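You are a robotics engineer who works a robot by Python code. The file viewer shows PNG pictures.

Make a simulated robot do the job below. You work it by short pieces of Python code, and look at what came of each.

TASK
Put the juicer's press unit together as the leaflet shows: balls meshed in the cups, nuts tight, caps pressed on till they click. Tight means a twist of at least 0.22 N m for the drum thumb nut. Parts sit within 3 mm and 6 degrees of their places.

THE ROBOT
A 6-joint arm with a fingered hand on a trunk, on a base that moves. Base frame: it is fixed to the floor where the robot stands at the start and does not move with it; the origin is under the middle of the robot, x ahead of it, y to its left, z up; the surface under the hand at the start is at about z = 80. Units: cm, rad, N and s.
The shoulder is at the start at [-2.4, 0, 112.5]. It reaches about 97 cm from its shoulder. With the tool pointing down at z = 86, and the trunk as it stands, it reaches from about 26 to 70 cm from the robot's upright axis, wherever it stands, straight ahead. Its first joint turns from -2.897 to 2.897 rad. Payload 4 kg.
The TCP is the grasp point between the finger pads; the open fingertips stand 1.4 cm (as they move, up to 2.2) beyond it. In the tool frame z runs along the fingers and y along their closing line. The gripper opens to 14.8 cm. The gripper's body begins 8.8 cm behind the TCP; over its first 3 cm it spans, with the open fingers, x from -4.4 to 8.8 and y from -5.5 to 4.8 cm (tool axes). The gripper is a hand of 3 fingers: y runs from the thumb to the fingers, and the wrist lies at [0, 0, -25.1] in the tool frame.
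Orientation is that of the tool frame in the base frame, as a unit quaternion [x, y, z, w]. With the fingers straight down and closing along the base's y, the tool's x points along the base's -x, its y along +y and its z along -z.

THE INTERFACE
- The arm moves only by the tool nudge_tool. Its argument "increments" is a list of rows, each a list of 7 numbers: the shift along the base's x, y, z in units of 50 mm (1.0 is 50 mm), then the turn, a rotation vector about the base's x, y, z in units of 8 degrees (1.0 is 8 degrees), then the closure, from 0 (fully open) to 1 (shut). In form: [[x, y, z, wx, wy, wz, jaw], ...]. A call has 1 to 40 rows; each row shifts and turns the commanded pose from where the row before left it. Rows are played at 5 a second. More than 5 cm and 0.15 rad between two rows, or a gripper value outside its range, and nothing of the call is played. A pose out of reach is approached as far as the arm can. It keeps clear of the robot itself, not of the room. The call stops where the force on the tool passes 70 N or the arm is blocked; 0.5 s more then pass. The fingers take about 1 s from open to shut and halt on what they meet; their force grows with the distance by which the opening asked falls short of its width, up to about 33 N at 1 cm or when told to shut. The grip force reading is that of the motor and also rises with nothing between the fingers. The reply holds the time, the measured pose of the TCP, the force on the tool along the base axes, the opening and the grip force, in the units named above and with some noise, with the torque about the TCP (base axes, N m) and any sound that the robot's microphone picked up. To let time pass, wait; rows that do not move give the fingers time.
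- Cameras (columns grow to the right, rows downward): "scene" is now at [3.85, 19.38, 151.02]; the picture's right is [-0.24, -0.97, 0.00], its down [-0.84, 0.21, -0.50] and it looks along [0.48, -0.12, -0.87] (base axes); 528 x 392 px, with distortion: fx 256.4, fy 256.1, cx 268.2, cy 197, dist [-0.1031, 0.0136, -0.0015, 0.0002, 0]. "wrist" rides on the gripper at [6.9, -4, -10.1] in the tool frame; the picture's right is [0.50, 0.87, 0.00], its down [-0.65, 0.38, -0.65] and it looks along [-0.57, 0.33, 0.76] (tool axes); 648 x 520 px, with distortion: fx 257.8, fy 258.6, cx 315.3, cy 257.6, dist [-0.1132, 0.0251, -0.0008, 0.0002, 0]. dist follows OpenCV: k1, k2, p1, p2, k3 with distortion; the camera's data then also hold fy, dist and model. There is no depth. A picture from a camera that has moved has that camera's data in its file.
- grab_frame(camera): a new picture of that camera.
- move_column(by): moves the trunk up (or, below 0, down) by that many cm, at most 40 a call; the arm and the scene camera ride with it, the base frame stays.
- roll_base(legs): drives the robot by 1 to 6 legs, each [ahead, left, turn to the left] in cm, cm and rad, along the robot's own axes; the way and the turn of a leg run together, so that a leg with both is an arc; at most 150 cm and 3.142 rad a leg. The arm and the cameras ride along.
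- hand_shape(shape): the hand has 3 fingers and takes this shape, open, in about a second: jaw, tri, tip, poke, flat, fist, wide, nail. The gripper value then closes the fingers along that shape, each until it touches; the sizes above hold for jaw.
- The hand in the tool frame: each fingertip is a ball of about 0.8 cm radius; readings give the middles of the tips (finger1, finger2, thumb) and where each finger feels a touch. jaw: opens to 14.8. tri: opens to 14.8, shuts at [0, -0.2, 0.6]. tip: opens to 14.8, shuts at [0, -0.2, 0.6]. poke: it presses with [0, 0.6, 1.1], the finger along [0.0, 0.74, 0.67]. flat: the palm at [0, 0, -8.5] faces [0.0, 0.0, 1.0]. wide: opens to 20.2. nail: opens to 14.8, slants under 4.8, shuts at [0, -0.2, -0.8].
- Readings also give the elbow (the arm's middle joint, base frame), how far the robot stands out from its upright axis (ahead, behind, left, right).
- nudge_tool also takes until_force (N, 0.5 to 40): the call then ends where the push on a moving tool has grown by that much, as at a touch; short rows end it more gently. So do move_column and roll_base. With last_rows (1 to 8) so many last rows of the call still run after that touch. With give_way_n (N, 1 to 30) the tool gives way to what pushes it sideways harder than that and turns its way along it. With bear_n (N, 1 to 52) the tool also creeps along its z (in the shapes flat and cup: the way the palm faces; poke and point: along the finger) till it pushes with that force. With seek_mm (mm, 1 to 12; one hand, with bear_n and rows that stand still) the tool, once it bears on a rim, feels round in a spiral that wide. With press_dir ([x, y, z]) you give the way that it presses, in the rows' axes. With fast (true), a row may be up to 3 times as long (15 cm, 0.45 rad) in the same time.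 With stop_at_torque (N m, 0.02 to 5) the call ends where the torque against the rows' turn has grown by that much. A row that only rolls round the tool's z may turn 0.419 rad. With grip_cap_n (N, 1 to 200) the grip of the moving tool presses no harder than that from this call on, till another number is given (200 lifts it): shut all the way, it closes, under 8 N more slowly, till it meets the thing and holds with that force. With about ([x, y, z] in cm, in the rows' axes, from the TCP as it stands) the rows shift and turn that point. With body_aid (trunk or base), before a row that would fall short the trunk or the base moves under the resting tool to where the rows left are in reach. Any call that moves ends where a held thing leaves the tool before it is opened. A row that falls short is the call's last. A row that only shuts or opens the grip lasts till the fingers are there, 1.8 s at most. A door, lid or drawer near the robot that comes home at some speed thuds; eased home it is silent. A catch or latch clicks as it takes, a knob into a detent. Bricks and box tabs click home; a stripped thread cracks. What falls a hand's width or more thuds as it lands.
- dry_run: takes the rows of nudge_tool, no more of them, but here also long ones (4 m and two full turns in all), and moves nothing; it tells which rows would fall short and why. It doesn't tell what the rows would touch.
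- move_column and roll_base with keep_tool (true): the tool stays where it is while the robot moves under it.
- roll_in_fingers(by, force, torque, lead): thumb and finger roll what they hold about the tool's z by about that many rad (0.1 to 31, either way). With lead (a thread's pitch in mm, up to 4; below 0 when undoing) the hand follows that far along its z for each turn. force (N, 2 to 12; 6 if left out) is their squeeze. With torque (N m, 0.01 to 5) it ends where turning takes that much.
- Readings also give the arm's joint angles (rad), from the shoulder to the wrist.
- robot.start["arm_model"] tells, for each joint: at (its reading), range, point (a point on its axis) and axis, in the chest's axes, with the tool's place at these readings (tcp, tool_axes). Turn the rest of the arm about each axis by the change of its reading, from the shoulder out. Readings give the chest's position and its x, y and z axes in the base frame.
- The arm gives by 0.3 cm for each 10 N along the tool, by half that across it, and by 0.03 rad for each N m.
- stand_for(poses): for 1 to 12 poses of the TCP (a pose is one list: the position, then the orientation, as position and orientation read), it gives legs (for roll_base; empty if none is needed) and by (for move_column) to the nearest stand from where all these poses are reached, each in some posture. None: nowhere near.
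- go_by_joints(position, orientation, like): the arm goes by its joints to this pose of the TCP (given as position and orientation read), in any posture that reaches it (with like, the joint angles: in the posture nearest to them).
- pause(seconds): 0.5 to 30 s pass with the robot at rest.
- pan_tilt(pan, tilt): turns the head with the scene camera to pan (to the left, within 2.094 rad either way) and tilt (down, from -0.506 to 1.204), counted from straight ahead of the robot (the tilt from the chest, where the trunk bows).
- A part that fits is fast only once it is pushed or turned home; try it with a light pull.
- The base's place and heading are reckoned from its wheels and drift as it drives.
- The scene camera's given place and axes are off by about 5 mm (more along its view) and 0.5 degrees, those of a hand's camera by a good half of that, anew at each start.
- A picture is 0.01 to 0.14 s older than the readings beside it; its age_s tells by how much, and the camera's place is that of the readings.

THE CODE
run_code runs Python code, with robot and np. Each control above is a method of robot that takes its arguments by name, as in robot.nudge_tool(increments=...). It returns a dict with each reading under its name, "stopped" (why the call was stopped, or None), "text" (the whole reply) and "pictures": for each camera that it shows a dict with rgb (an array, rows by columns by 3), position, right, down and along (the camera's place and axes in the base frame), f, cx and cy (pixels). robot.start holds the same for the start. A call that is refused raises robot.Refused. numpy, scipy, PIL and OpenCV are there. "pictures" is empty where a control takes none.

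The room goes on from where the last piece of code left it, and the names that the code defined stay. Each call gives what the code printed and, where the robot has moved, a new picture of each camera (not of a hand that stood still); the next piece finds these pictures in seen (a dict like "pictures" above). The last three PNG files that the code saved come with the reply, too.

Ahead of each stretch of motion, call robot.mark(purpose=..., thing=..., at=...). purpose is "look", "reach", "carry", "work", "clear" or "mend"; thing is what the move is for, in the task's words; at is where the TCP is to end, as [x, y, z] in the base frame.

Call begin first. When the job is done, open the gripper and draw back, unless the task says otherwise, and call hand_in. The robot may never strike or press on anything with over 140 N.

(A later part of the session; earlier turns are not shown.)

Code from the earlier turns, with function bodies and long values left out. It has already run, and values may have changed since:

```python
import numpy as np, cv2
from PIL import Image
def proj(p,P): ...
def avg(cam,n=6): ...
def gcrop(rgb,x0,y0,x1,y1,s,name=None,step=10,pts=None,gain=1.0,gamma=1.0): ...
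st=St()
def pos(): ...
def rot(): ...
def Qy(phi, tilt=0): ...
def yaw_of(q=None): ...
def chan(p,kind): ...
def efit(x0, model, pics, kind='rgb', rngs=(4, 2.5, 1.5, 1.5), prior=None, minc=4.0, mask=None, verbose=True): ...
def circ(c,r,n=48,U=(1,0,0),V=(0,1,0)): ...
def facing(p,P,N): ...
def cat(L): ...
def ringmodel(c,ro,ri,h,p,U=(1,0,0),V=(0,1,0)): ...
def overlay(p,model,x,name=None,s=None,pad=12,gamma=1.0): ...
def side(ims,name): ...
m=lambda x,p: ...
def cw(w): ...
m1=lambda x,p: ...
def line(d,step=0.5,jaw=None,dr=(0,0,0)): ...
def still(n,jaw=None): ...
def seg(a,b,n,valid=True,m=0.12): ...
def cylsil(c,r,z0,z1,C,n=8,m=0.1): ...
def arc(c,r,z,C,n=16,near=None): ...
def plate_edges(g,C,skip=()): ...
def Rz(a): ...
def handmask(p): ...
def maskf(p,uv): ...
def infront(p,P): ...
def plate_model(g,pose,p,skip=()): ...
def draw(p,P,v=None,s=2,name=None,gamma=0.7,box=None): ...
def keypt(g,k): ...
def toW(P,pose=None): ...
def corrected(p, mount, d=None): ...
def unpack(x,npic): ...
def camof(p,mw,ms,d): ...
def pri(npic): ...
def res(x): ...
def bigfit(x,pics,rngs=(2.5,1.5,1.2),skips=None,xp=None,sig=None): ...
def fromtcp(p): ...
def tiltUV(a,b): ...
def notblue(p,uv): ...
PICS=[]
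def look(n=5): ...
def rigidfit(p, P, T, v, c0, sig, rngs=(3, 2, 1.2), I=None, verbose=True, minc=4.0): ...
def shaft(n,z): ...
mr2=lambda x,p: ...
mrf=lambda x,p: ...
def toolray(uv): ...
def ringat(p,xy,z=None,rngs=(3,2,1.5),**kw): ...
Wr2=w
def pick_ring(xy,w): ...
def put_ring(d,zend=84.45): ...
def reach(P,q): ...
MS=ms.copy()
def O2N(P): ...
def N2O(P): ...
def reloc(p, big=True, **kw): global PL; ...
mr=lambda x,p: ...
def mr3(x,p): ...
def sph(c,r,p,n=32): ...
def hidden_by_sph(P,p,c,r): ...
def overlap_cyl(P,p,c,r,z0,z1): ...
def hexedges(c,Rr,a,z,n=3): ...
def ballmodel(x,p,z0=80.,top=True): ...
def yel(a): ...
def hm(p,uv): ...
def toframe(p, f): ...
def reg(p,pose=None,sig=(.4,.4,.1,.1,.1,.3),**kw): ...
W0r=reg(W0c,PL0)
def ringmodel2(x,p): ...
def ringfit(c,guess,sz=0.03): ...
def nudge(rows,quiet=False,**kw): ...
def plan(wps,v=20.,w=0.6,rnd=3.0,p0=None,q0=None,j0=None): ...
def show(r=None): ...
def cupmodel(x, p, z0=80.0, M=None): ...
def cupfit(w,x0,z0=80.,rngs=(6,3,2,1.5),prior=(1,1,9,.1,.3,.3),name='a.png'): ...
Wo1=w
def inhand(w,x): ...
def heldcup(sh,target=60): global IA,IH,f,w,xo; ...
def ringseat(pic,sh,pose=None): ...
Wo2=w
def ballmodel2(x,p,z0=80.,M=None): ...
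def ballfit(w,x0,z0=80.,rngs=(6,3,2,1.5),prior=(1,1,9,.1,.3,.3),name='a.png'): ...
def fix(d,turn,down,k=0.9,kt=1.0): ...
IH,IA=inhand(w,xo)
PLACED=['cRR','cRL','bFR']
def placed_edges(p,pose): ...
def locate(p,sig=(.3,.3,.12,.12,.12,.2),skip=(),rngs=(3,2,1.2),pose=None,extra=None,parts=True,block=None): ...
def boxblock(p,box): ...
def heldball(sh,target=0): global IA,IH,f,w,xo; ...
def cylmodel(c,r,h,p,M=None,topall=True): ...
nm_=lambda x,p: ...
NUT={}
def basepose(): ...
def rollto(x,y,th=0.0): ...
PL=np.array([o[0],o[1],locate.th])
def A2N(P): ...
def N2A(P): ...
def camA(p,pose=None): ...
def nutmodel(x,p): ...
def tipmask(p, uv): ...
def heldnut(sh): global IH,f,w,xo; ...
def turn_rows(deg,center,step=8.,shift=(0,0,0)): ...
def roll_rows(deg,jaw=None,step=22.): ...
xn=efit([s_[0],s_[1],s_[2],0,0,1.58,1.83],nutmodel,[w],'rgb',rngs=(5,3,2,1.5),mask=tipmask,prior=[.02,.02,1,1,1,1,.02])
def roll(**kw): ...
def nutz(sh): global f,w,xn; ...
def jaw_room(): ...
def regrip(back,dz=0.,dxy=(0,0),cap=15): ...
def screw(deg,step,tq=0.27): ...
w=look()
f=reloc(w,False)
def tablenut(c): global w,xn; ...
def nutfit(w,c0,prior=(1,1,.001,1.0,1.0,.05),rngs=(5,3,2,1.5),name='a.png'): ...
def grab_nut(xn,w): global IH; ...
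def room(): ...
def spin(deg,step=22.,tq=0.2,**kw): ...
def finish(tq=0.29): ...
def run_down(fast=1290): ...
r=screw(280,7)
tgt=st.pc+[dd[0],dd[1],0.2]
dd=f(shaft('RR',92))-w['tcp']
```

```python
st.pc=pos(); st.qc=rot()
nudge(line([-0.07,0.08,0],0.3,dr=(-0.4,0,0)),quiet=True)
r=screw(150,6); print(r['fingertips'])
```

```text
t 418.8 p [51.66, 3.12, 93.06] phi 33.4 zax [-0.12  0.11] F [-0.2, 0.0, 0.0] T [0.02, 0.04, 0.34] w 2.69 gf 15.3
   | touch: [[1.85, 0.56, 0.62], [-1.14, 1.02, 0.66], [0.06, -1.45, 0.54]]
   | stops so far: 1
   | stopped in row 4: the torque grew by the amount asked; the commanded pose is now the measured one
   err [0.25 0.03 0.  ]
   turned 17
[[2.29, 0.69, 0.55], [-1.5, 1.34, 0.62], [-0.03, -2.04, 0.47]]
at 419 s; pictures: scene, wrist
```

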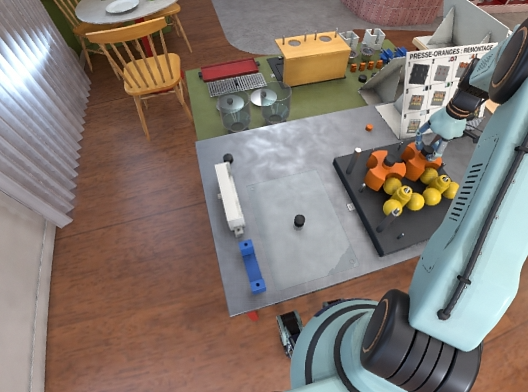

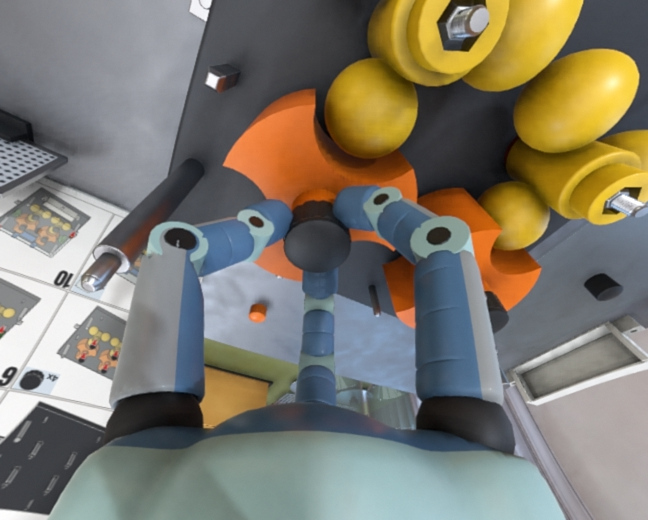

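```python
st.pc=pos()+[-0.15,0,0]; st.qc=rot()
robot.mark(purpose='clear',thing='thumb nut 4',at=[51.4,3.2,98.5])
p0=st.pc.copy()
nudge(still(2,cw(4.8))+plan([(p0+[0,0,5.5],Qy(30))],v=15,j0=cw(4.8)),quiet=True); show()
w=look(); f=reloc(w,False); st.pc=0.5*(st.pc+pos())
c=A2N([*NUT['N3'],0])+[0.3,0.1,0]; q=Qy(-20)
robot.mark(purpose='reach',thing='thumb nut 3',at=[c[0],c[1],81.7])
rows=plan([([56,22,99.5],Qy(15)),([c[0]-1,c[1]-4,95],q,cw(4.9)),([c[0],c[1],90],q),([c[0],c[1],84.6],q)],v=23,rnd=2.5)
t=robot.dry_run(increments=rows)['text']; assert t.startswith('every')
nudge(rows); tablenut(c)
```

```text
t 421.2 p [51.62, 3.24, 98.52] phi 29.7 zax [-0.   -0.11] F [0.9, 0.4, -0.2] T [0.01, 0.01, -0.01] w 5.15 gf 0.1
   | stops so far: 1
rigid [ 0.04  0.07  0.09 -0.04  0.06 -0.04] sd [0.01 0.01 0.01 0.05 0.05 0.03] n 417 med 0.28 inl 0.74
PL [45.88  9.7   3.42] dz 0.09
t 425.2 p [71.01, 62.86, 84.38] phi -20.6 zax [-0.1   0.05] F [-0.2, 0.2, -0.8] T [0.01, 0.01, 0.0] w 5.27 gf 0.0
   | stops so far: 1
   err [ 0.11  0.17 -0.22]
fit [71.162, 62.966, 79.84, 0.0, 0.0, 1.594, 1.844] n 55 med|r| 0.22 inl 0.80
nut-tcp [ 0.15  0.11 -4.54]
at 425 s; pictures: scene, wrist, a.png
```

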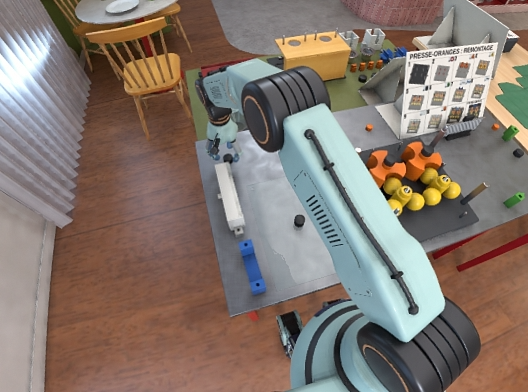

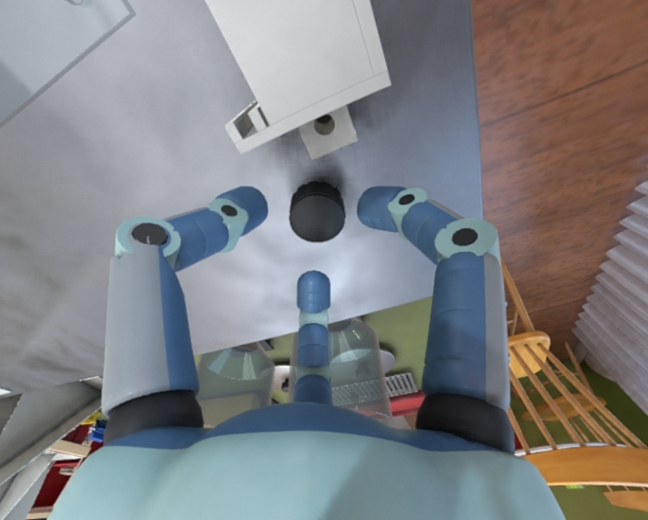

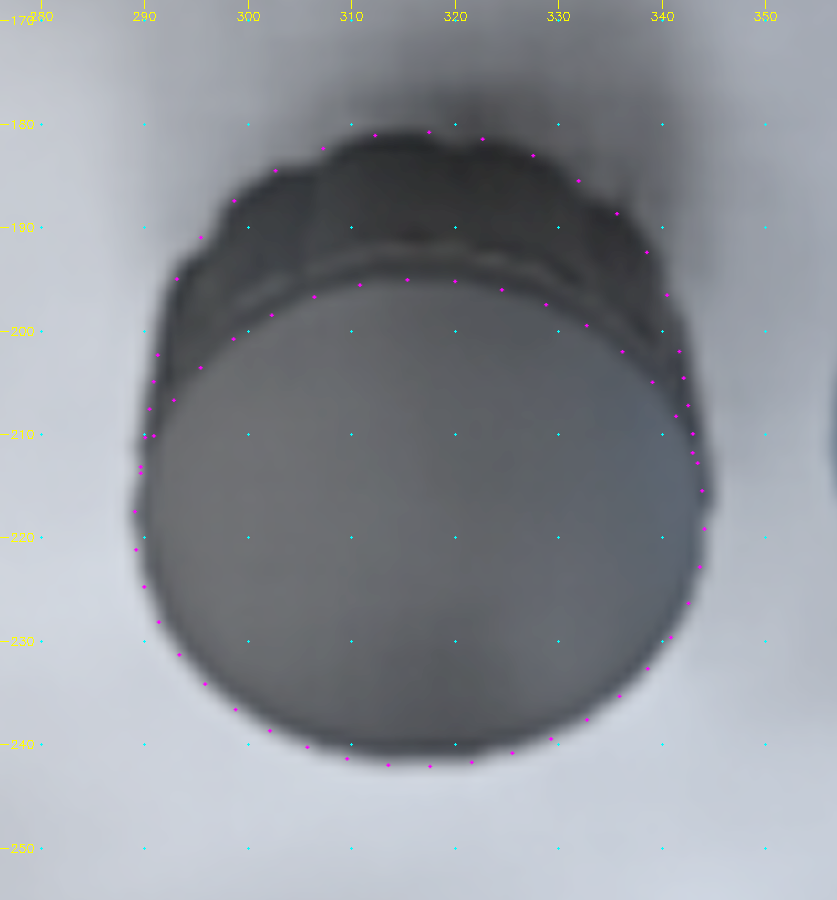

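```python
import inspect
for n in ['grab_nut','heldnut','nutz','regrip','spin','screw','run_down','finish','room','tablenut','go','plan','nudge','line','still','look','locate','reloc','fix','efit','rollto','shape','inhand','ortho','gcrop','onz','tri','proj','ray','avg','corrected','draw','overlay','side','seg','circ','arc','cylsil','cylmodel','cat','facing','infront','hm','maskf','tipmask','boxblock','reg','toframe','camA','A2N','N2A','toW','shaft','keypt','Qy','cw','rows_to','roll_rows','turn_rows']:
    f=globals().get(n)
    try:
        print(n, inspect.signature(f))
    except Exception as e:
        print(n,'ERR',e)
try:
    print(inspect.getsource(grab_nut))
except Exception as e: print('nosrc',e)
print(xn,pos(),st.pc,st.jaw,IH if 'IH' in globals() else None)
```

```text
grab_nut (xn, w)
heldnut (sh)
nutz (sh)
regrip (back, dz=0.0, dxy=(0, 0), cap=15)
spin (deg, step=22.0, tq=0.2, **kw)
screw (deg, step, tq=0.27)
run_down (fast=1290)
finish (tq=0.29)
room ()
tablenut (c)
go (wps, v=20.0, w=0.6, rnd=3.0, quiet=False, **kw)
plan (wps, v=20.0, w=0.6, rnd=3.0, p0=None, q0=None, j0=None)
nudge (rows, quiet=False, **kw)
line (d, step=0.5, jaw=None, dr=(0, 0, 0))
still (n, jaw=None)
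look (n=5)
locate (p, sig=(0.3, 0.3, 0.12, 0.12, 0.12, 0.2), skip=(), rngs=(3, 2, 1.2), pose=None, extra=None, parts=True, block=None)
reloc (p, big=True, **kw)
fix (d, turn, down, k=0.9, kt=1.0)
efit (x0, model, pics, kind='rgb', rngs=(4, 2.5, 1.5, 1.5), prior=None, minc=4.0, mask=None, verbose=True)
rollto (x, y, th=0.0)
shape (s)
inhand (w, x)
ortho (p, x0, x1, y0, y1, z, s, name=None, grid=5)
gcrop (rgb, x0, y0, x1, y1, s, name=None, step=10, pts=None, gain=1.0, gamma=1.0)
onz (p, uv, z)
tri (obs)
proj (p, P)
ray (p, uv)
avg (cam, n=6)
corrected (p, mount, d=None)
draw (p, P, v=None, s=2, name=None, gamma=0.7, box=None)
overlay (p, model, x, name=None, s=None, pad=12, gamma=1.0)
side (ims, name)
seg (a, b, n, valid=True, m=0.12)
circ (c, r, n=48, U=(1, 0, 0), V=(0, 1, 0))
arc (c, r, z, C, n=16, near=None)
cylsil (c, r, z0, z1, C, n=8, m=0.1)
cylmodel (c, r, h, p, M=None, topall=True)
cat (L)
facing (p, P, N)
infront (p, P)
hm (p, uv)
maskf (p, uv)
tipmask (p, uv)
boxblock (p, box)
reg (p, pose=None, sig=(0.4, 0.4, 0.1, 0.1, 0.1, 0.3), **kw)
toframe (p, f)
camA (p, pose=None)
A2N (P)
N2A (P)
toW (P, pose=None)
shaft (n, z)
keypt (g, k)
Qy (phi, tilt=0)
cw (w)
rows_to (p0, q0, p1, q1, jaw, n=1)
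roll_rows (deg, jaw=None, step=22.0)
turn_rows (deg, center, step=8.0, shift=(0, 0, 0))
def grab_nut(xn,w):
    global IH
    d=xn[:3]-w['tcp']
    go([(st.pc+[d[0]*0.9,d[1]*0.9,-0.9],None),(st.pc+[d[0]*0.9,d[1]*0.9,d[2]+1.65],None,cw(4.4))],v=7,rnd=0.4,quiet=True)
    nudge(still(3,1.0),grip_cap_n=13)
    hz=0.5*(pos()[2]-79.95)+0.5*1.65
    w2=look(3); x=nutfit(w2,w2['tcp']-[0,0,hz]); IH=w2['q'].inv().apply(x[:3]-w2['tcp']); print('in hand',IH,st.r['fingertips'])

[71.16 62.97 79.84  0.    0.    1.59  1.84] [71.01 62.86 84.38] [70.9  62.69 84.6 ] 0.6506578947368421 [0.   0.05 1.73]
at 425 s; pictures: none, as the robot has not moved
```

```python
Image.fromarray(w['rgb']).resize((1296,1040),Image.LANCZOS).save('a.png')
s=corrected(avg('scene',6),MS); Image.fromarray(s['rgb']).resize((1056,784),Image.LANCZOS).save('b.png')
print(PL,PLACED,NUT)
```

```text
[45.88  9.7   3.42] ['cRR', 'cRL', 'bFR', 'bFL'] {'N1': array([ 49.51, -47.13]), 'N2': array([63. , 57.2]), 'N3': array([70.9, 62. ]), 'N4': array([77.15, 61.35])}
at 425 s; pictures: a.png, b.png
```

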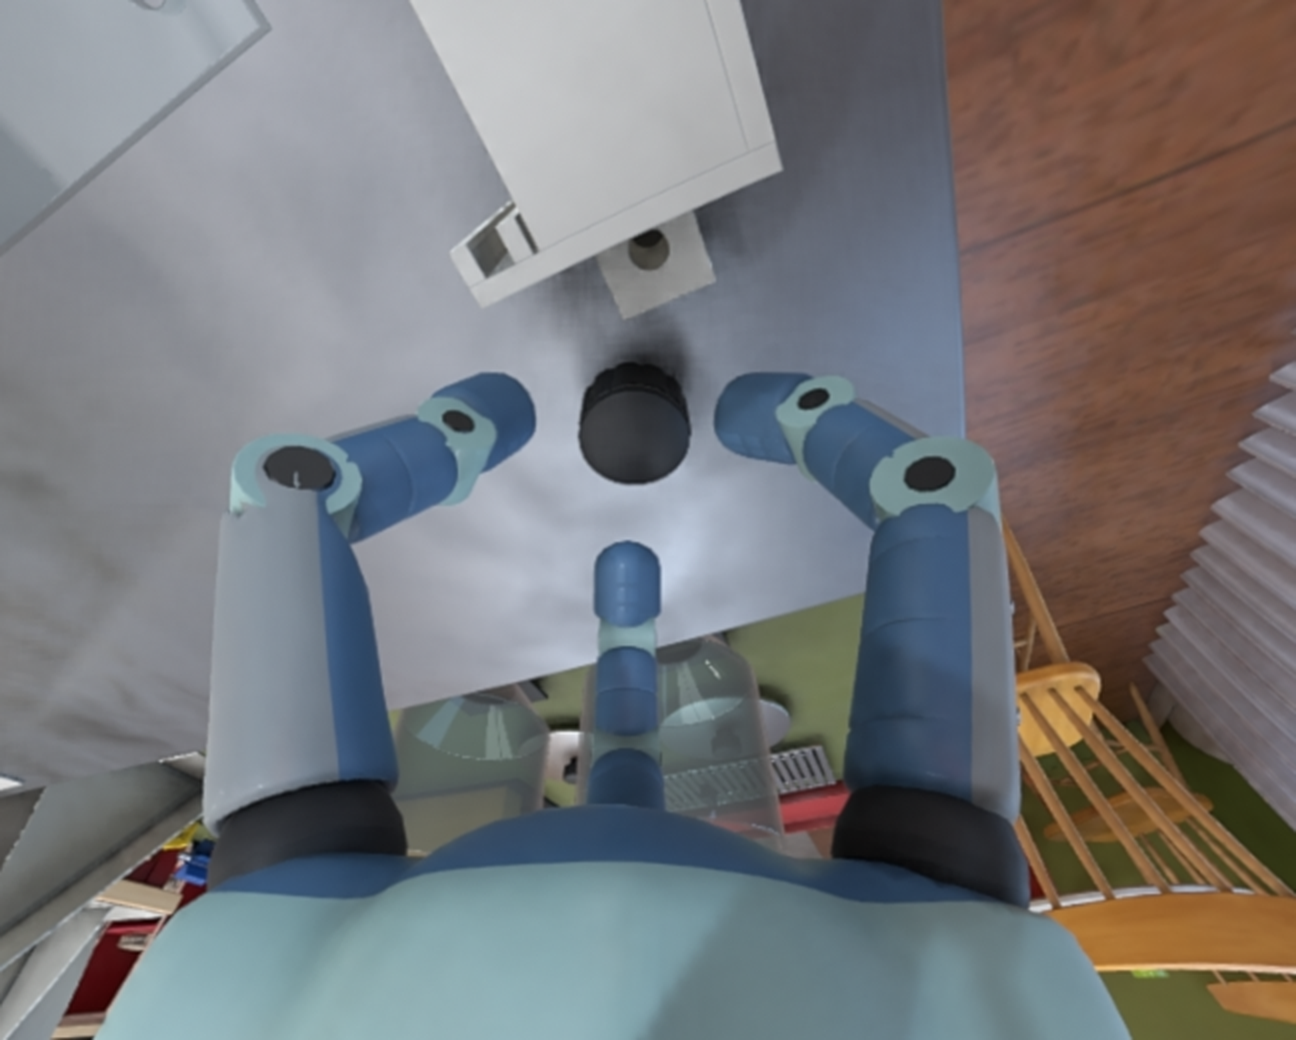

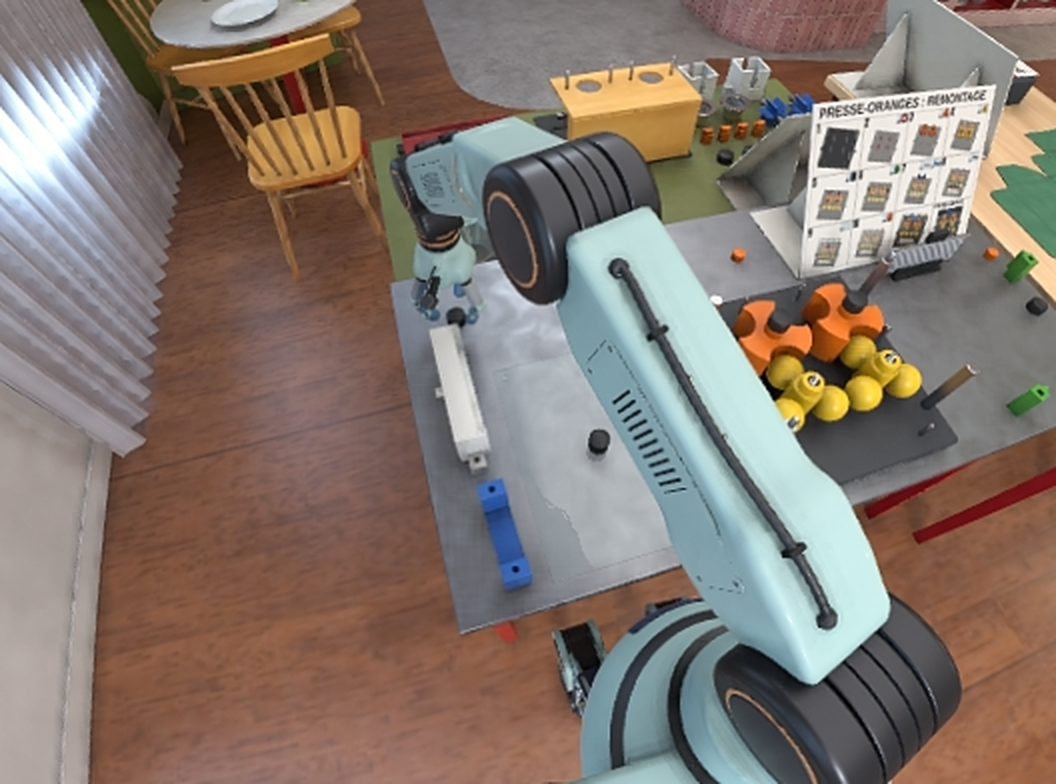

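```python
robot.mark(purpose='reach',thing='thumb nut 3',at=[71.1,62.9,81.5])
grab_nut(xn,w); show()
print(toW(shaft('FL',0)), pos())
```

```text
t 428.2 p [71.25, 62.99, 81.79] phi -20.6 zax [-0.1   0.05] F [-0.1, -0.3, 0.3] T [0.02, 0.02, 0.03] w 2.95 gf 12.8
   | mean force: [-0.2, -0.03, 0.07]
   | touch: [[1.21, 0.87, 0.46], [-1.57, 0.77, 0.59], [0.0, -1.67, 0.52]]
   | stops so far: 1
   err [0.21 0.2  0.08]
fit [71.252, 62.938, 80.045, 0.724, 0.508, 1.602] n 30 med|r| 0.18 inl 0.93
in hand [-0.04 -0.03  1.74] [[1.84, 1.04, 0.46], [-2.03, 1.11, 0.45], [-0.04, -2.07, 0.54]]
t 428.2 p [71.25, 62.99, 81.79] phi -20.6 zax [-0.1   0.05] F [-0.1, -0.3, 0.3] T [0.02, 0.02, 0.03] w 2.95 gf 12.8
   | mean force: [-0.2, -0.03, 0.07]
   | touch: [[1.21, 0.87, 0.46], [-1.57, 0.77, 0.59], [0.0, -1.67, 0.52]]
   | stops so far: 1
[40.39 16.18  0.  ] [71.25 62.99 81.79]
at 428 s; pictures: scene, wrist, a.png
```

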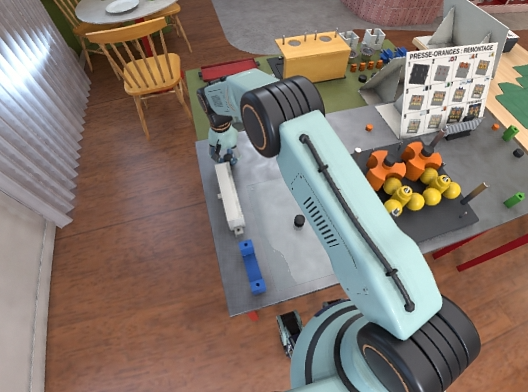

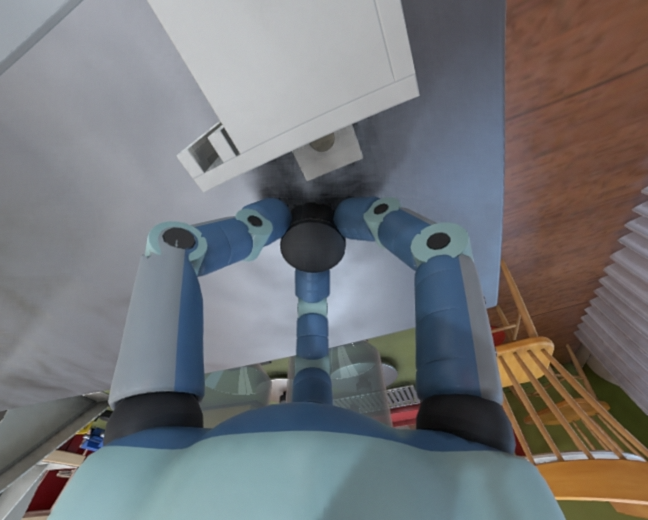

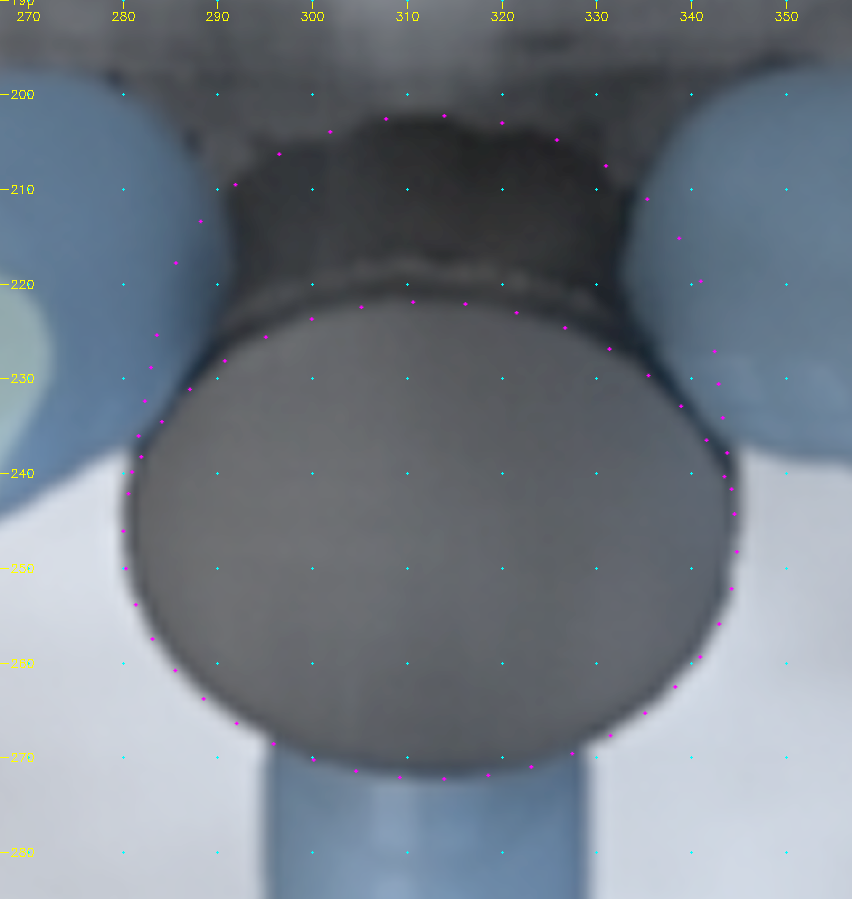

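```python
q=Qy(50); u=np.array([np.cos(np.radians(50)),np.sin(np.radians(50)),0])
T=toW(shaft('FL',0))-q.apply(IH)-0.16*u*0; T[2]=93.5+IH[2]
wps=[(st.pc+[0,0,7],None),(np.r_[st.pc[:2]+[-5,-8],98.5],Qy(-8)),(np.r_[T[:2]+[2,3],99],Qy(45)),(np.r_[T[:2],97.6],q),(T,q)]
rows=plan(wps,v=20,w=0.7,rnd=2.0); print(len(rows),robot.dry_run(increments=rows)['text'][:300])
robot.mark(purpose='carry',thing='thumb nut 3 to the front left shaft',at=T.tolist())
nudge(rows); d=heldnut('FL')
```

```text
20 every row is in reach
fingertips at the last pose, as now bent (base frame): [[38.3, 16.6, 94.8], [41.8, 17.9, 94.8], [41.0, 14.2, 94.8]]
t 432.7 p [40.3, 16.16, 95.16] phi 49.6 zax [ 0.36 -0.05] F [0.1, 0.6, 0.3] T [-0.02, -0.02, -0.05] w 2.95 gf 13.1
   | touch: [[1.32, 0.79, 0.48], [-1.61, 0.85, 0.46], [0.09, -1.56, 0.52]]
   | stops so far: 1
   err [-0.04 -0.03 -0.08]
rigid [ 0.09  0.08 -0.07  0.02 -0.01  0.01] sd [0.01 0.01 0.01 0.06 0.05 0.04] n 328 med 0.50 inl 0.59
fit [40.354, 16.124, 93.415, -0.507, 0.297, 1.616] n 29 med|r| 0.20 inl 0.83
inhand [-0.03 -0.05  1.74] stud-nut [0.12 0.13] bottom z 93.48
at 433 s; pictures: scene, wrist, a.png
```

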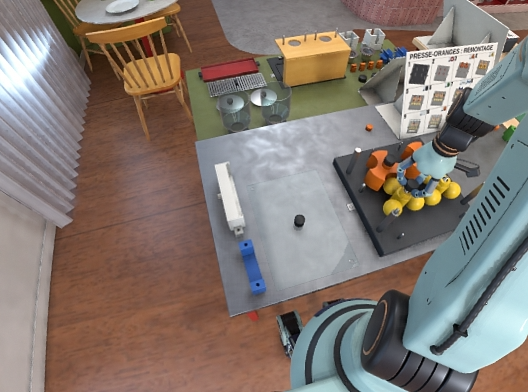

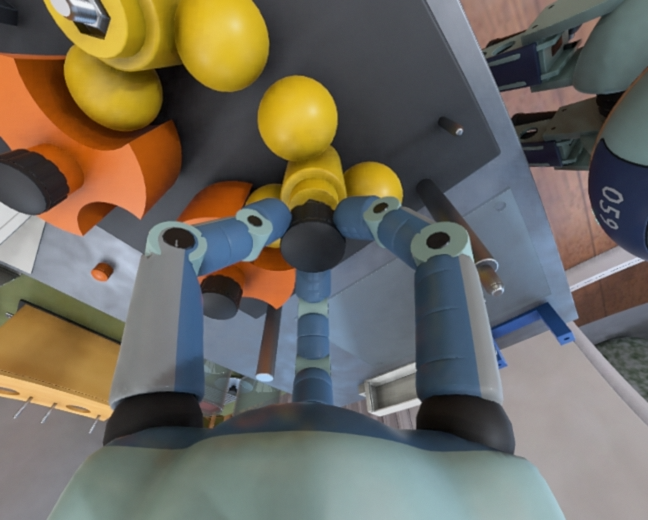

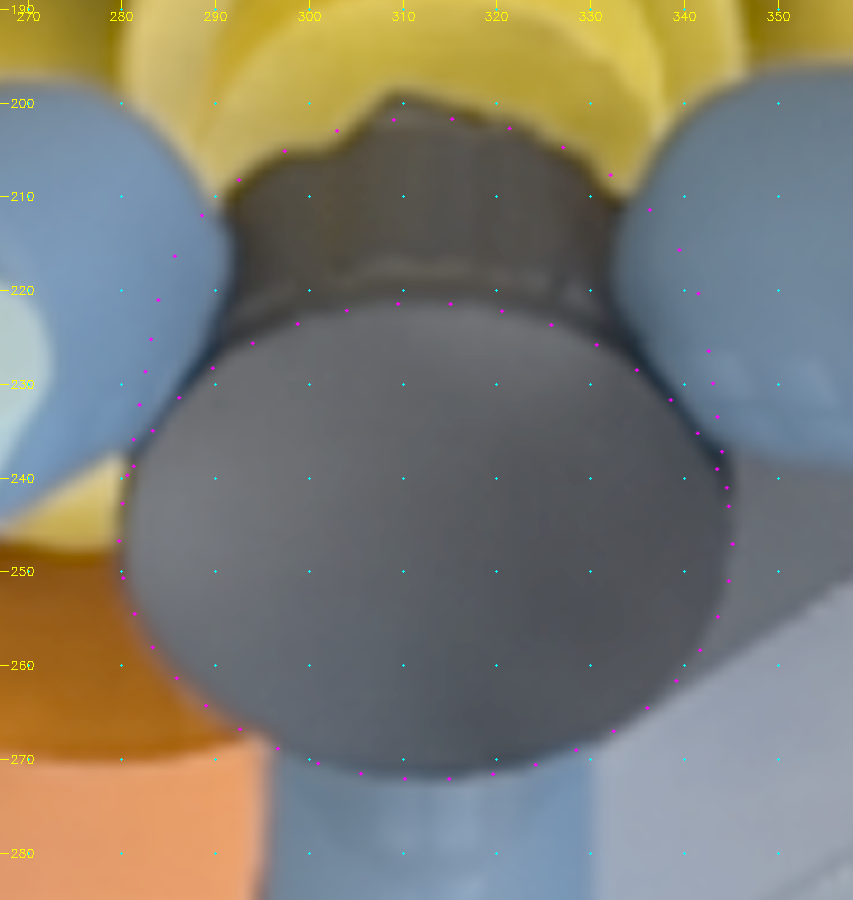

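```python
robot.mark(purpose='carry',thing='thumb nut 3 onto its stud',at=(st.pc+[0,0,-1.4]).tolist())
c=d[:2]-0.16*u[:2]
nudge(line([c[0],c[1],-0.4],0.4)+line([0,0,-1.15],0.2),until_force=4.0); d=heldnut('FL')
```

```text
t 434.5 p [40.23, 16.1, 93.89] phi 49.6 zax [ 0.25 -0.07] F [1.2, 2.3, 0.7] T [0.01, -0.02, 0.01] w 2.95 gf 13.1
   | touch: [[1.39, 0.85, 0.44], [-1.58, 0.92, 0.49], [0.09, -1.62, 0.44]]
   | stops so far: 1
   err [-0.13 -0.1   0.2 ]
rigid [-0.04  0.04  0.03  0.05  0.03  0.02] sd [0.01 0.01 0.01 0.07 0.05 0.04] n 300 med 0.50 inl 0.58
fit [40.318, 16.067, 92.145, -1.156, -0.196, 1.612] n 28 med|r| 0.14 inl 0.93
inhand [-0.07 -0.06  1.75] stud-nut [0.03 0.15] bottom z 92.12
at 435 s; pictures: scene, wrist, a.png
```

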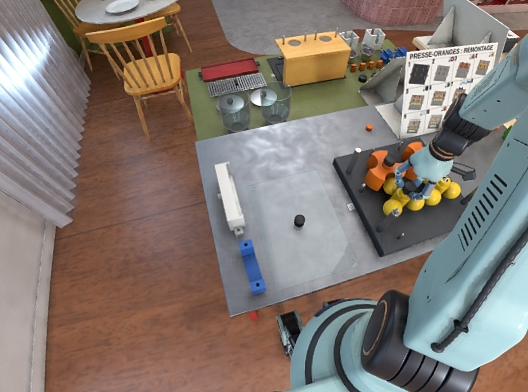

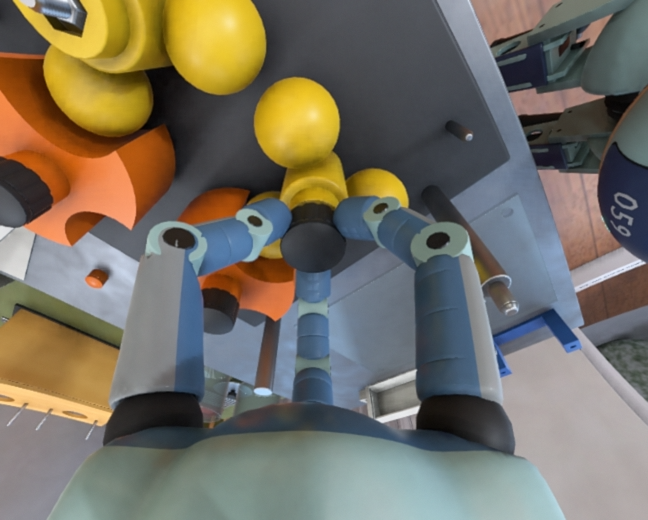

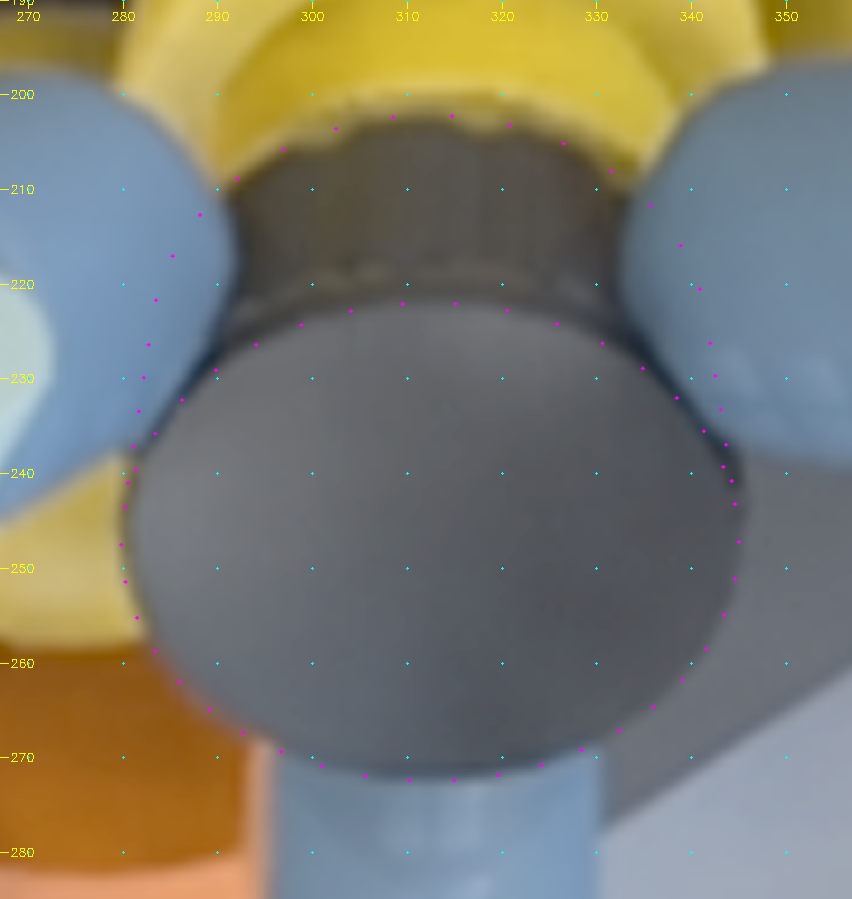

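```python
robot.mark(purpose='work',thing='screw on thumb nut 3',at=(pos()+[0,0,-0.9]).tolist())
print(room(), f(shaft('FL',92.7))-w['tcp'])
st.turned=0
deg=room()[0]-3
rows=roll_rows(-deg,1.0,18)
rows[0][0]=0.05/5; rows[0][1]=0.08/5
ph=yaw_of(); r=nudge(rows,stop_at_torque=0.2,bear_n=2); st.turned+=(ph-yaw_of())%360; print(st.turned)
nutz('FL')
```

```text
(np.float64(324.5805909416114), np.float64(11.172677005051069)) [ 0.12  0.12 -1.16]
t 438.7 p [40.31, 16.13, 93.65] phi 87.8 zax [ 0.16 -0.04] F [2.3, -0.7, 2.5] T [-0.05, -0.03, 0.04] w 2.87 gf 13.1
   | touch: [[1.23, 0.78, 0.62], [-1.6, 0.76, 0.43], [0.02, -1.58, 0.63]]
   | stops so far: 1
   err [-0.1  -0.15  0.  ]
321.7672067845425
rigid [ 0.    0.11 -0.12 -0.1  -0.01 -0.68] sd [0.01 0.01 0.01 0.07 0.05 0.04] n 230 med 0.27 inl 0.76
stud-tcp [ 0.08  0.15 -2.07]
fit [40.399, 16.283, 91.678, -0.764, -0.273, 1.639, 1.847] n 29 med|r| 0.13 inl 0.90
nut bottom 91.79
at 439 s; pictures: scene, wrist, a.png
```

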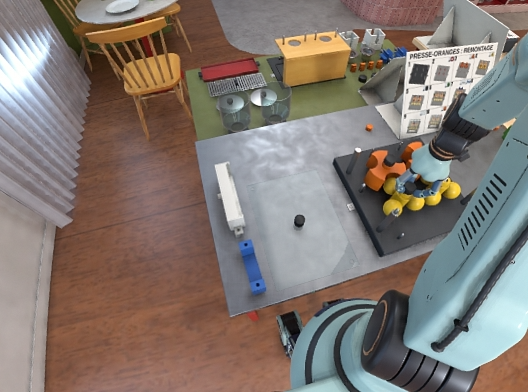

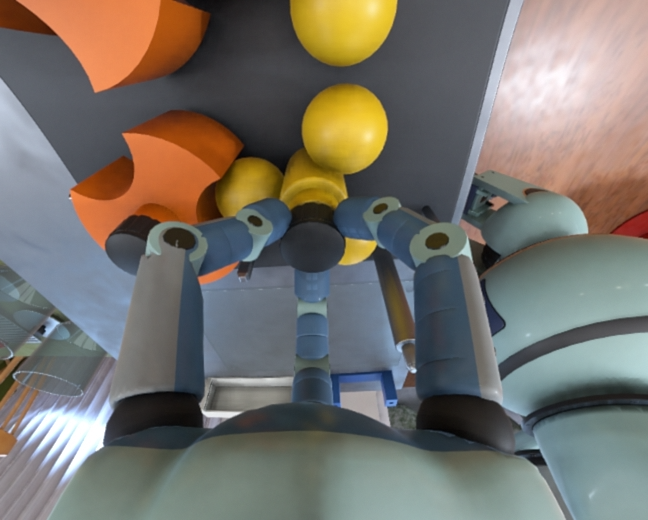

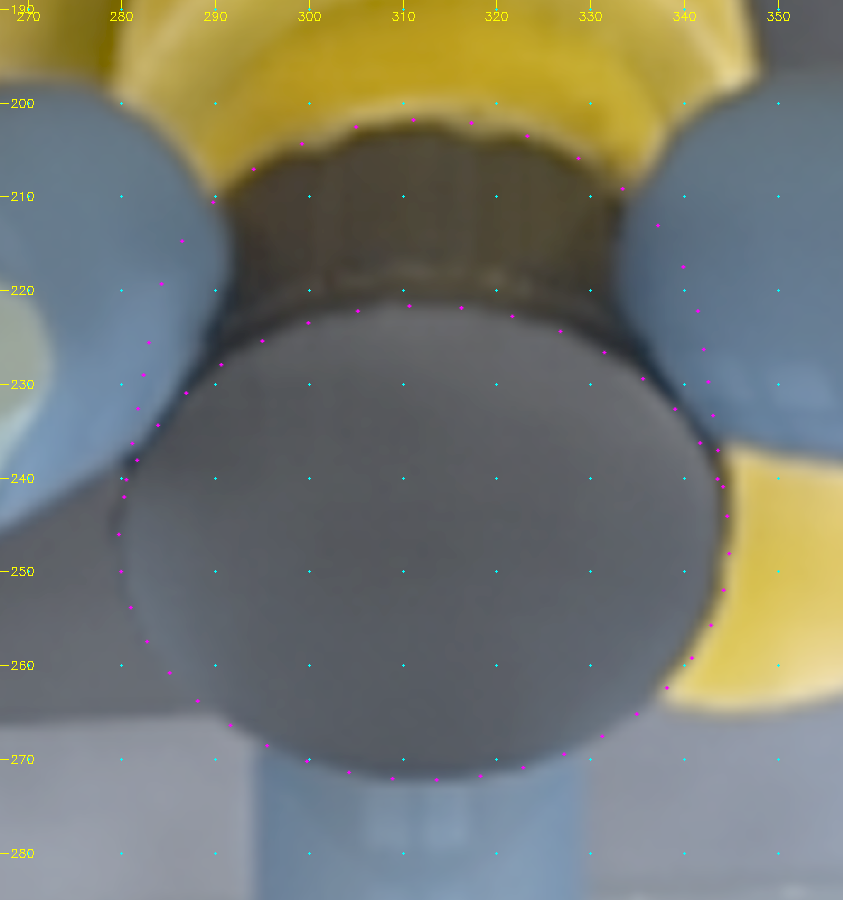

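```python
regrip(room()[1]-3,dz=-0.4,dxy=(0.05,0.0),cap=12); print(st.r['contact_force'])
r=spin(room()[0]-3,step=22)
if not r['stopped']:
    print(run_down(1290))
nutz('FL'); show()
```

```text
[0.3, -1.8, 0.5]
   turned 330 total 652 z 93.34 F [-0.6, 0.4, -0.4] T [-0.04, 0.01, 0.03] None
   turned 330 total 981 z 93.21 F [-1.4, -2.1, -2.7] T [0.01, -0.05, 0.02] None
   turned 309 total 1290 z 93.01 F [2.2, -0.4, 0.2] T [0.01, -0.01, 0.03] None
False
rigid [ 0.01  0.12 -0.13  0.01 -0.07 -0.03] sd [0.01 0.01 0.01 0.07 0.05 0.04] n 227 med 0.32 inl 0.72
stud-tcp [ 0.02  0.1  -1.44]
fit [40.413, 16.297, 91.338, -1.269, -0.273, 1.648, 1.831] n 34 med|r| 0.17 inl 0.88
nut bottom 91.47
t 469.8 p [40.38, 16.19, 93.01] phi 109.4 zax [0.5  0.12] F [2.2, -0.4, 0.2] T [0.01, -0.01, 0.03] w 3.02 gf 11.4
   | touch: [[1.48, 0.78, 0.52], [-1.54, 0.77, 0.54], [0.07, -1.65, 0.65]]
   | stops so far: 1
at 470 s; pictures: scene, wrist, a.png
```

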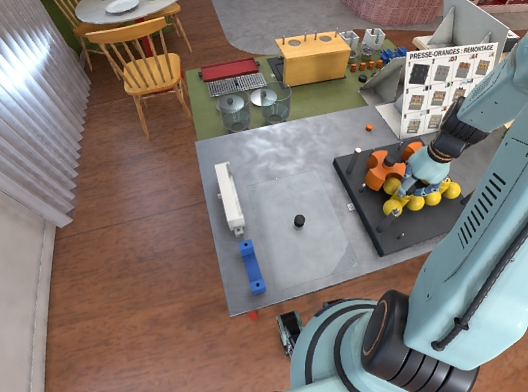

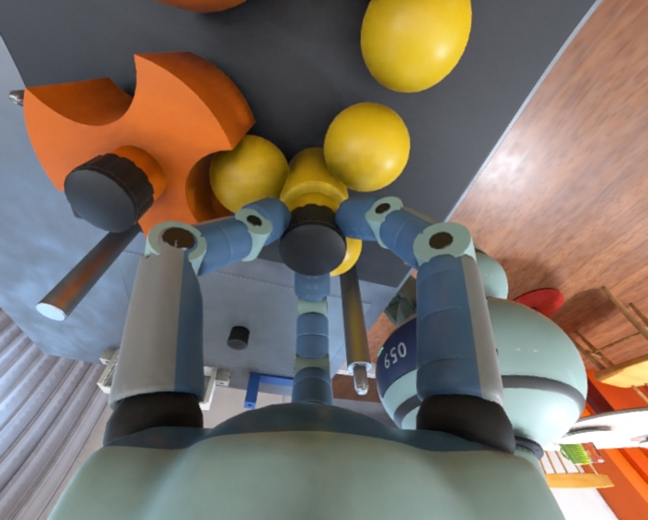

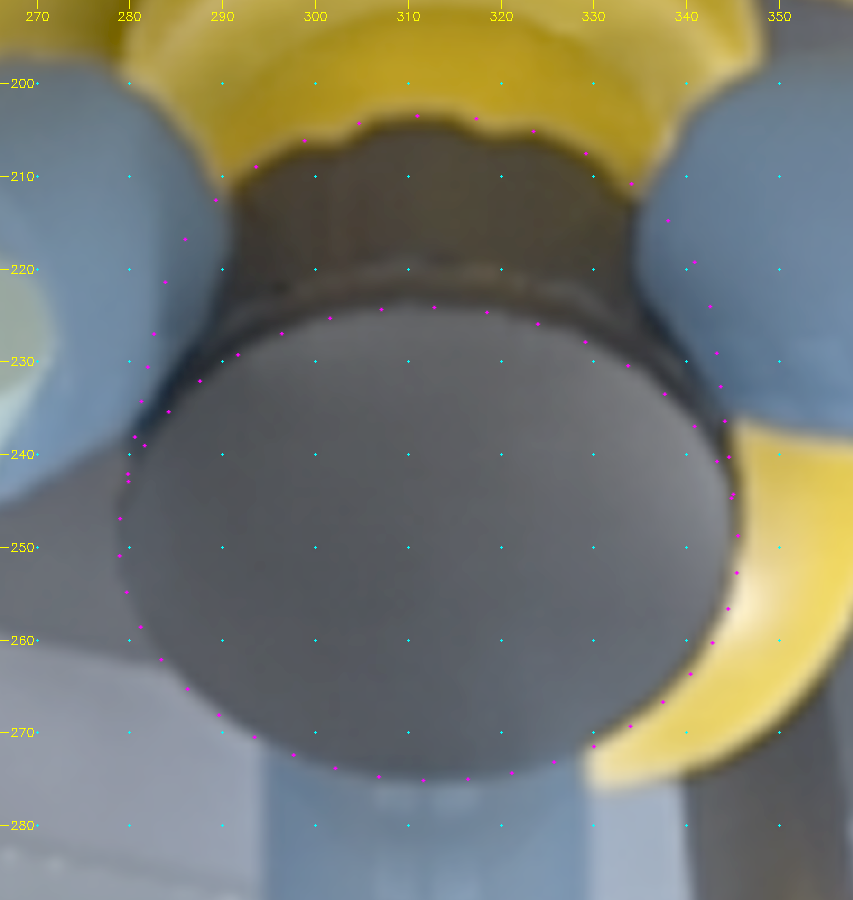

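```python
regrip(240,dz=-0.12,cap=15); print(st.r['contact_force'],st.r['wrist_torque'],room())
r=screw(240,6); print(st.turned, r['fingertips'])
```

```text
[-0.9, -0.8, -0.5] [-0.01, 0.0, 0.03] (np.float64(264.3627266733618), np.float64(71.39054127330058))
t 482.4 p [40.43, 16.2, 92.88] phi -175.9 zax [-0.03  0.36] F [-0.1, -0.4, -0.5] T [0.05, -0.02, 0.22] w 2.8 gf 15.3
   | touch: [[1.52, 0.79, 0.45], [-1.53, 0.72, 0.48], [0.12, -1.6, 0.61]]
   | stops so far: 1
   | stopped in row 29: the torque grew by the amount asked; the commanded pose is now the measured one
   err [-0.03 -0.08  0.  ]
   turned 165
1455.2060911253461 [[2.01, 1.04, 0.52], [-1.87, 1.06, 0.53], [0.04, -2.05, 0.64]]
at 482 s; pictures: scene, wrist
```

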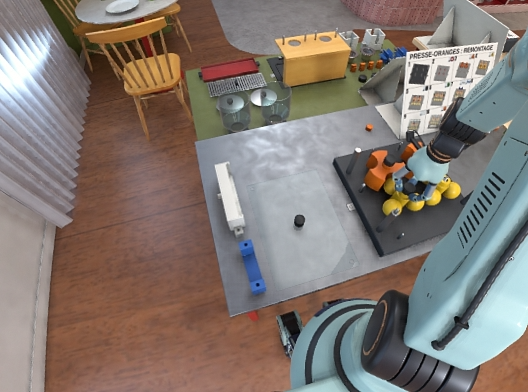

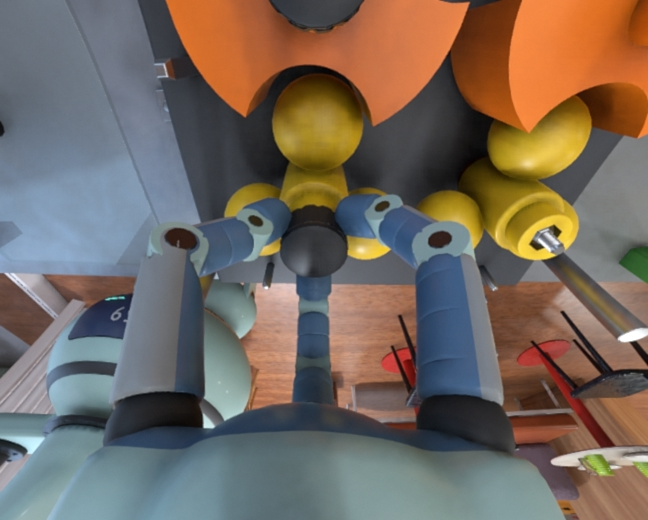

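```python
finish(); show(); print(st.r['fingertips'])
```

```text
+4.0 deg T [0.04, 0.01, 0.33] stops so far: 1
t 483.5 p [40.43, 16.2, 92.89] phi -179.7 zax [-0.07  0.61] F [-0.1, 0.0, 1.0] T [0.04, 0.01, 0.33] w 2.8 gf 15.0
   | touch: [[1.4, 0.88, 0.49], [-1.54, 0.81, 0.55], [0.14, -1.57, 0.59]]
   | stops so far: 1
[[2.01, 1.04, 0.52], [-1.87, 1.06, 0.53], [0.04, -2.05, 0.64]]
at 484 s; pictures: scene, wrist
```

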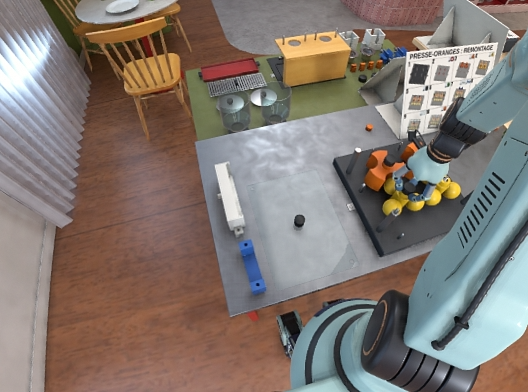

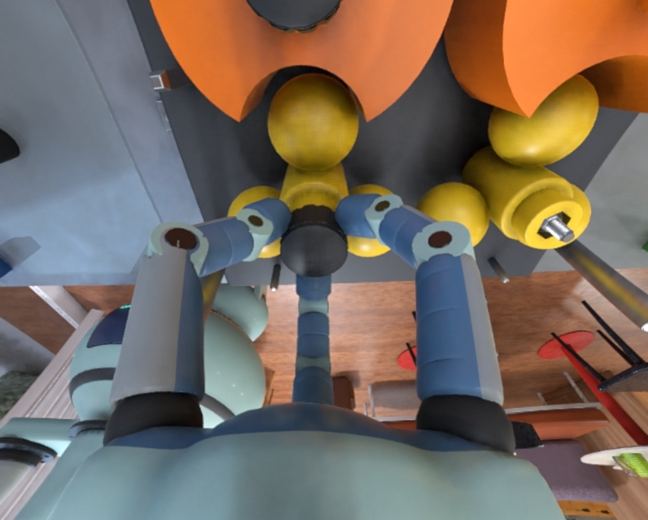

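```python
names=[k for k,v in globals().items() if isinstance(v,dict) and 'rgb' in v]
print(names); print(len(PICS))
for k in ['W0r','Wo1','Wo2','Wr2']:
    p=globals()[k]; print(k,p['position'].round(1),[proj(p,np.array(c)).round() for c in ([32,-27,83],[58,-48.5,83],[49.4,-47.2,81],[64,-47,81],[64,-27,85])])
```

```text
['p', 'S0', 'W0', 'W1', 'W2', 'W3', 'W4', 'W5', 's', 'c5', 'w', 'SC', 'W0c', 'Wr2', 'Wf', 'Wg', 'Wb1', 'Sb1', 'Wr3', 'Wc', 'Wb1r', 'Sb1r', 'SCr', 'W5r', 'W0r', 'Wgr', 'Wcr', 'Wr3r', 'Wr4', 'W2r', 'W3r', 'Wh', 'Wo1', 'Wo2', 'Wi', 'Wy1', 'Wj', 'Wy2', 'Wk', 'Wr2c', 'Wl', 'Sl', 'SlA', 'WlA', 'Wy2A', 'Wn2', 'Wm']
84
W0r [ 21.7 -23.3 128.6] [array([262., 103.]), array([112., 178.]), array([128., 138.]), array([123., 200.]), array([204., 248.])]
Wo1 [ 34.7 -27.6  97.2] [array([341., -26.]), array([ 75., 313.]), array([ 61., 234.]), array([120., 331.]), array([279., 381.])]
Wo2 [ 29.1 -45.8  97.5] [array([531., 233.]), array([189., 346.]), array([217., 288.]), array([202., 356.]), array([338., 410.])]
Wr2 [ 47.5 -38.1  93. ] [array([-3099., 13755.]), array([220., 313.]), array([158., 174.]), array([282., 332.]), array([583., 318.])]
at 484 s; pictures: none, as the robot has not moved
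```

```python
def around(p,c,r,s,**kw):
    uv=proj(p,np.array(c,float)); return gcrop(p['rgb'],max(uv[0]-r,0),max(uv[1]-r,0),min(uv[0]+r,p['rgb'].shape[1]),min(uv[1]+r,p['rgb'].shape[0]),s,**kw)
side([around(Wr2,[58,-48.5,83],70,5),around(Wo2,[58,-48.5,83],35,10)],'a.png')
side([around(Wo2,[32,-27,83],60,6),around(W0r,[32,-27,83],30,12)],'b.png')
side([around(Wo1,[58,-48.5,83],35,10),around(W0r,[58,-48.5,83],25,14)],'c.png')
```

```text
at 484 s; pictures: a.png, b.png, c.png
```

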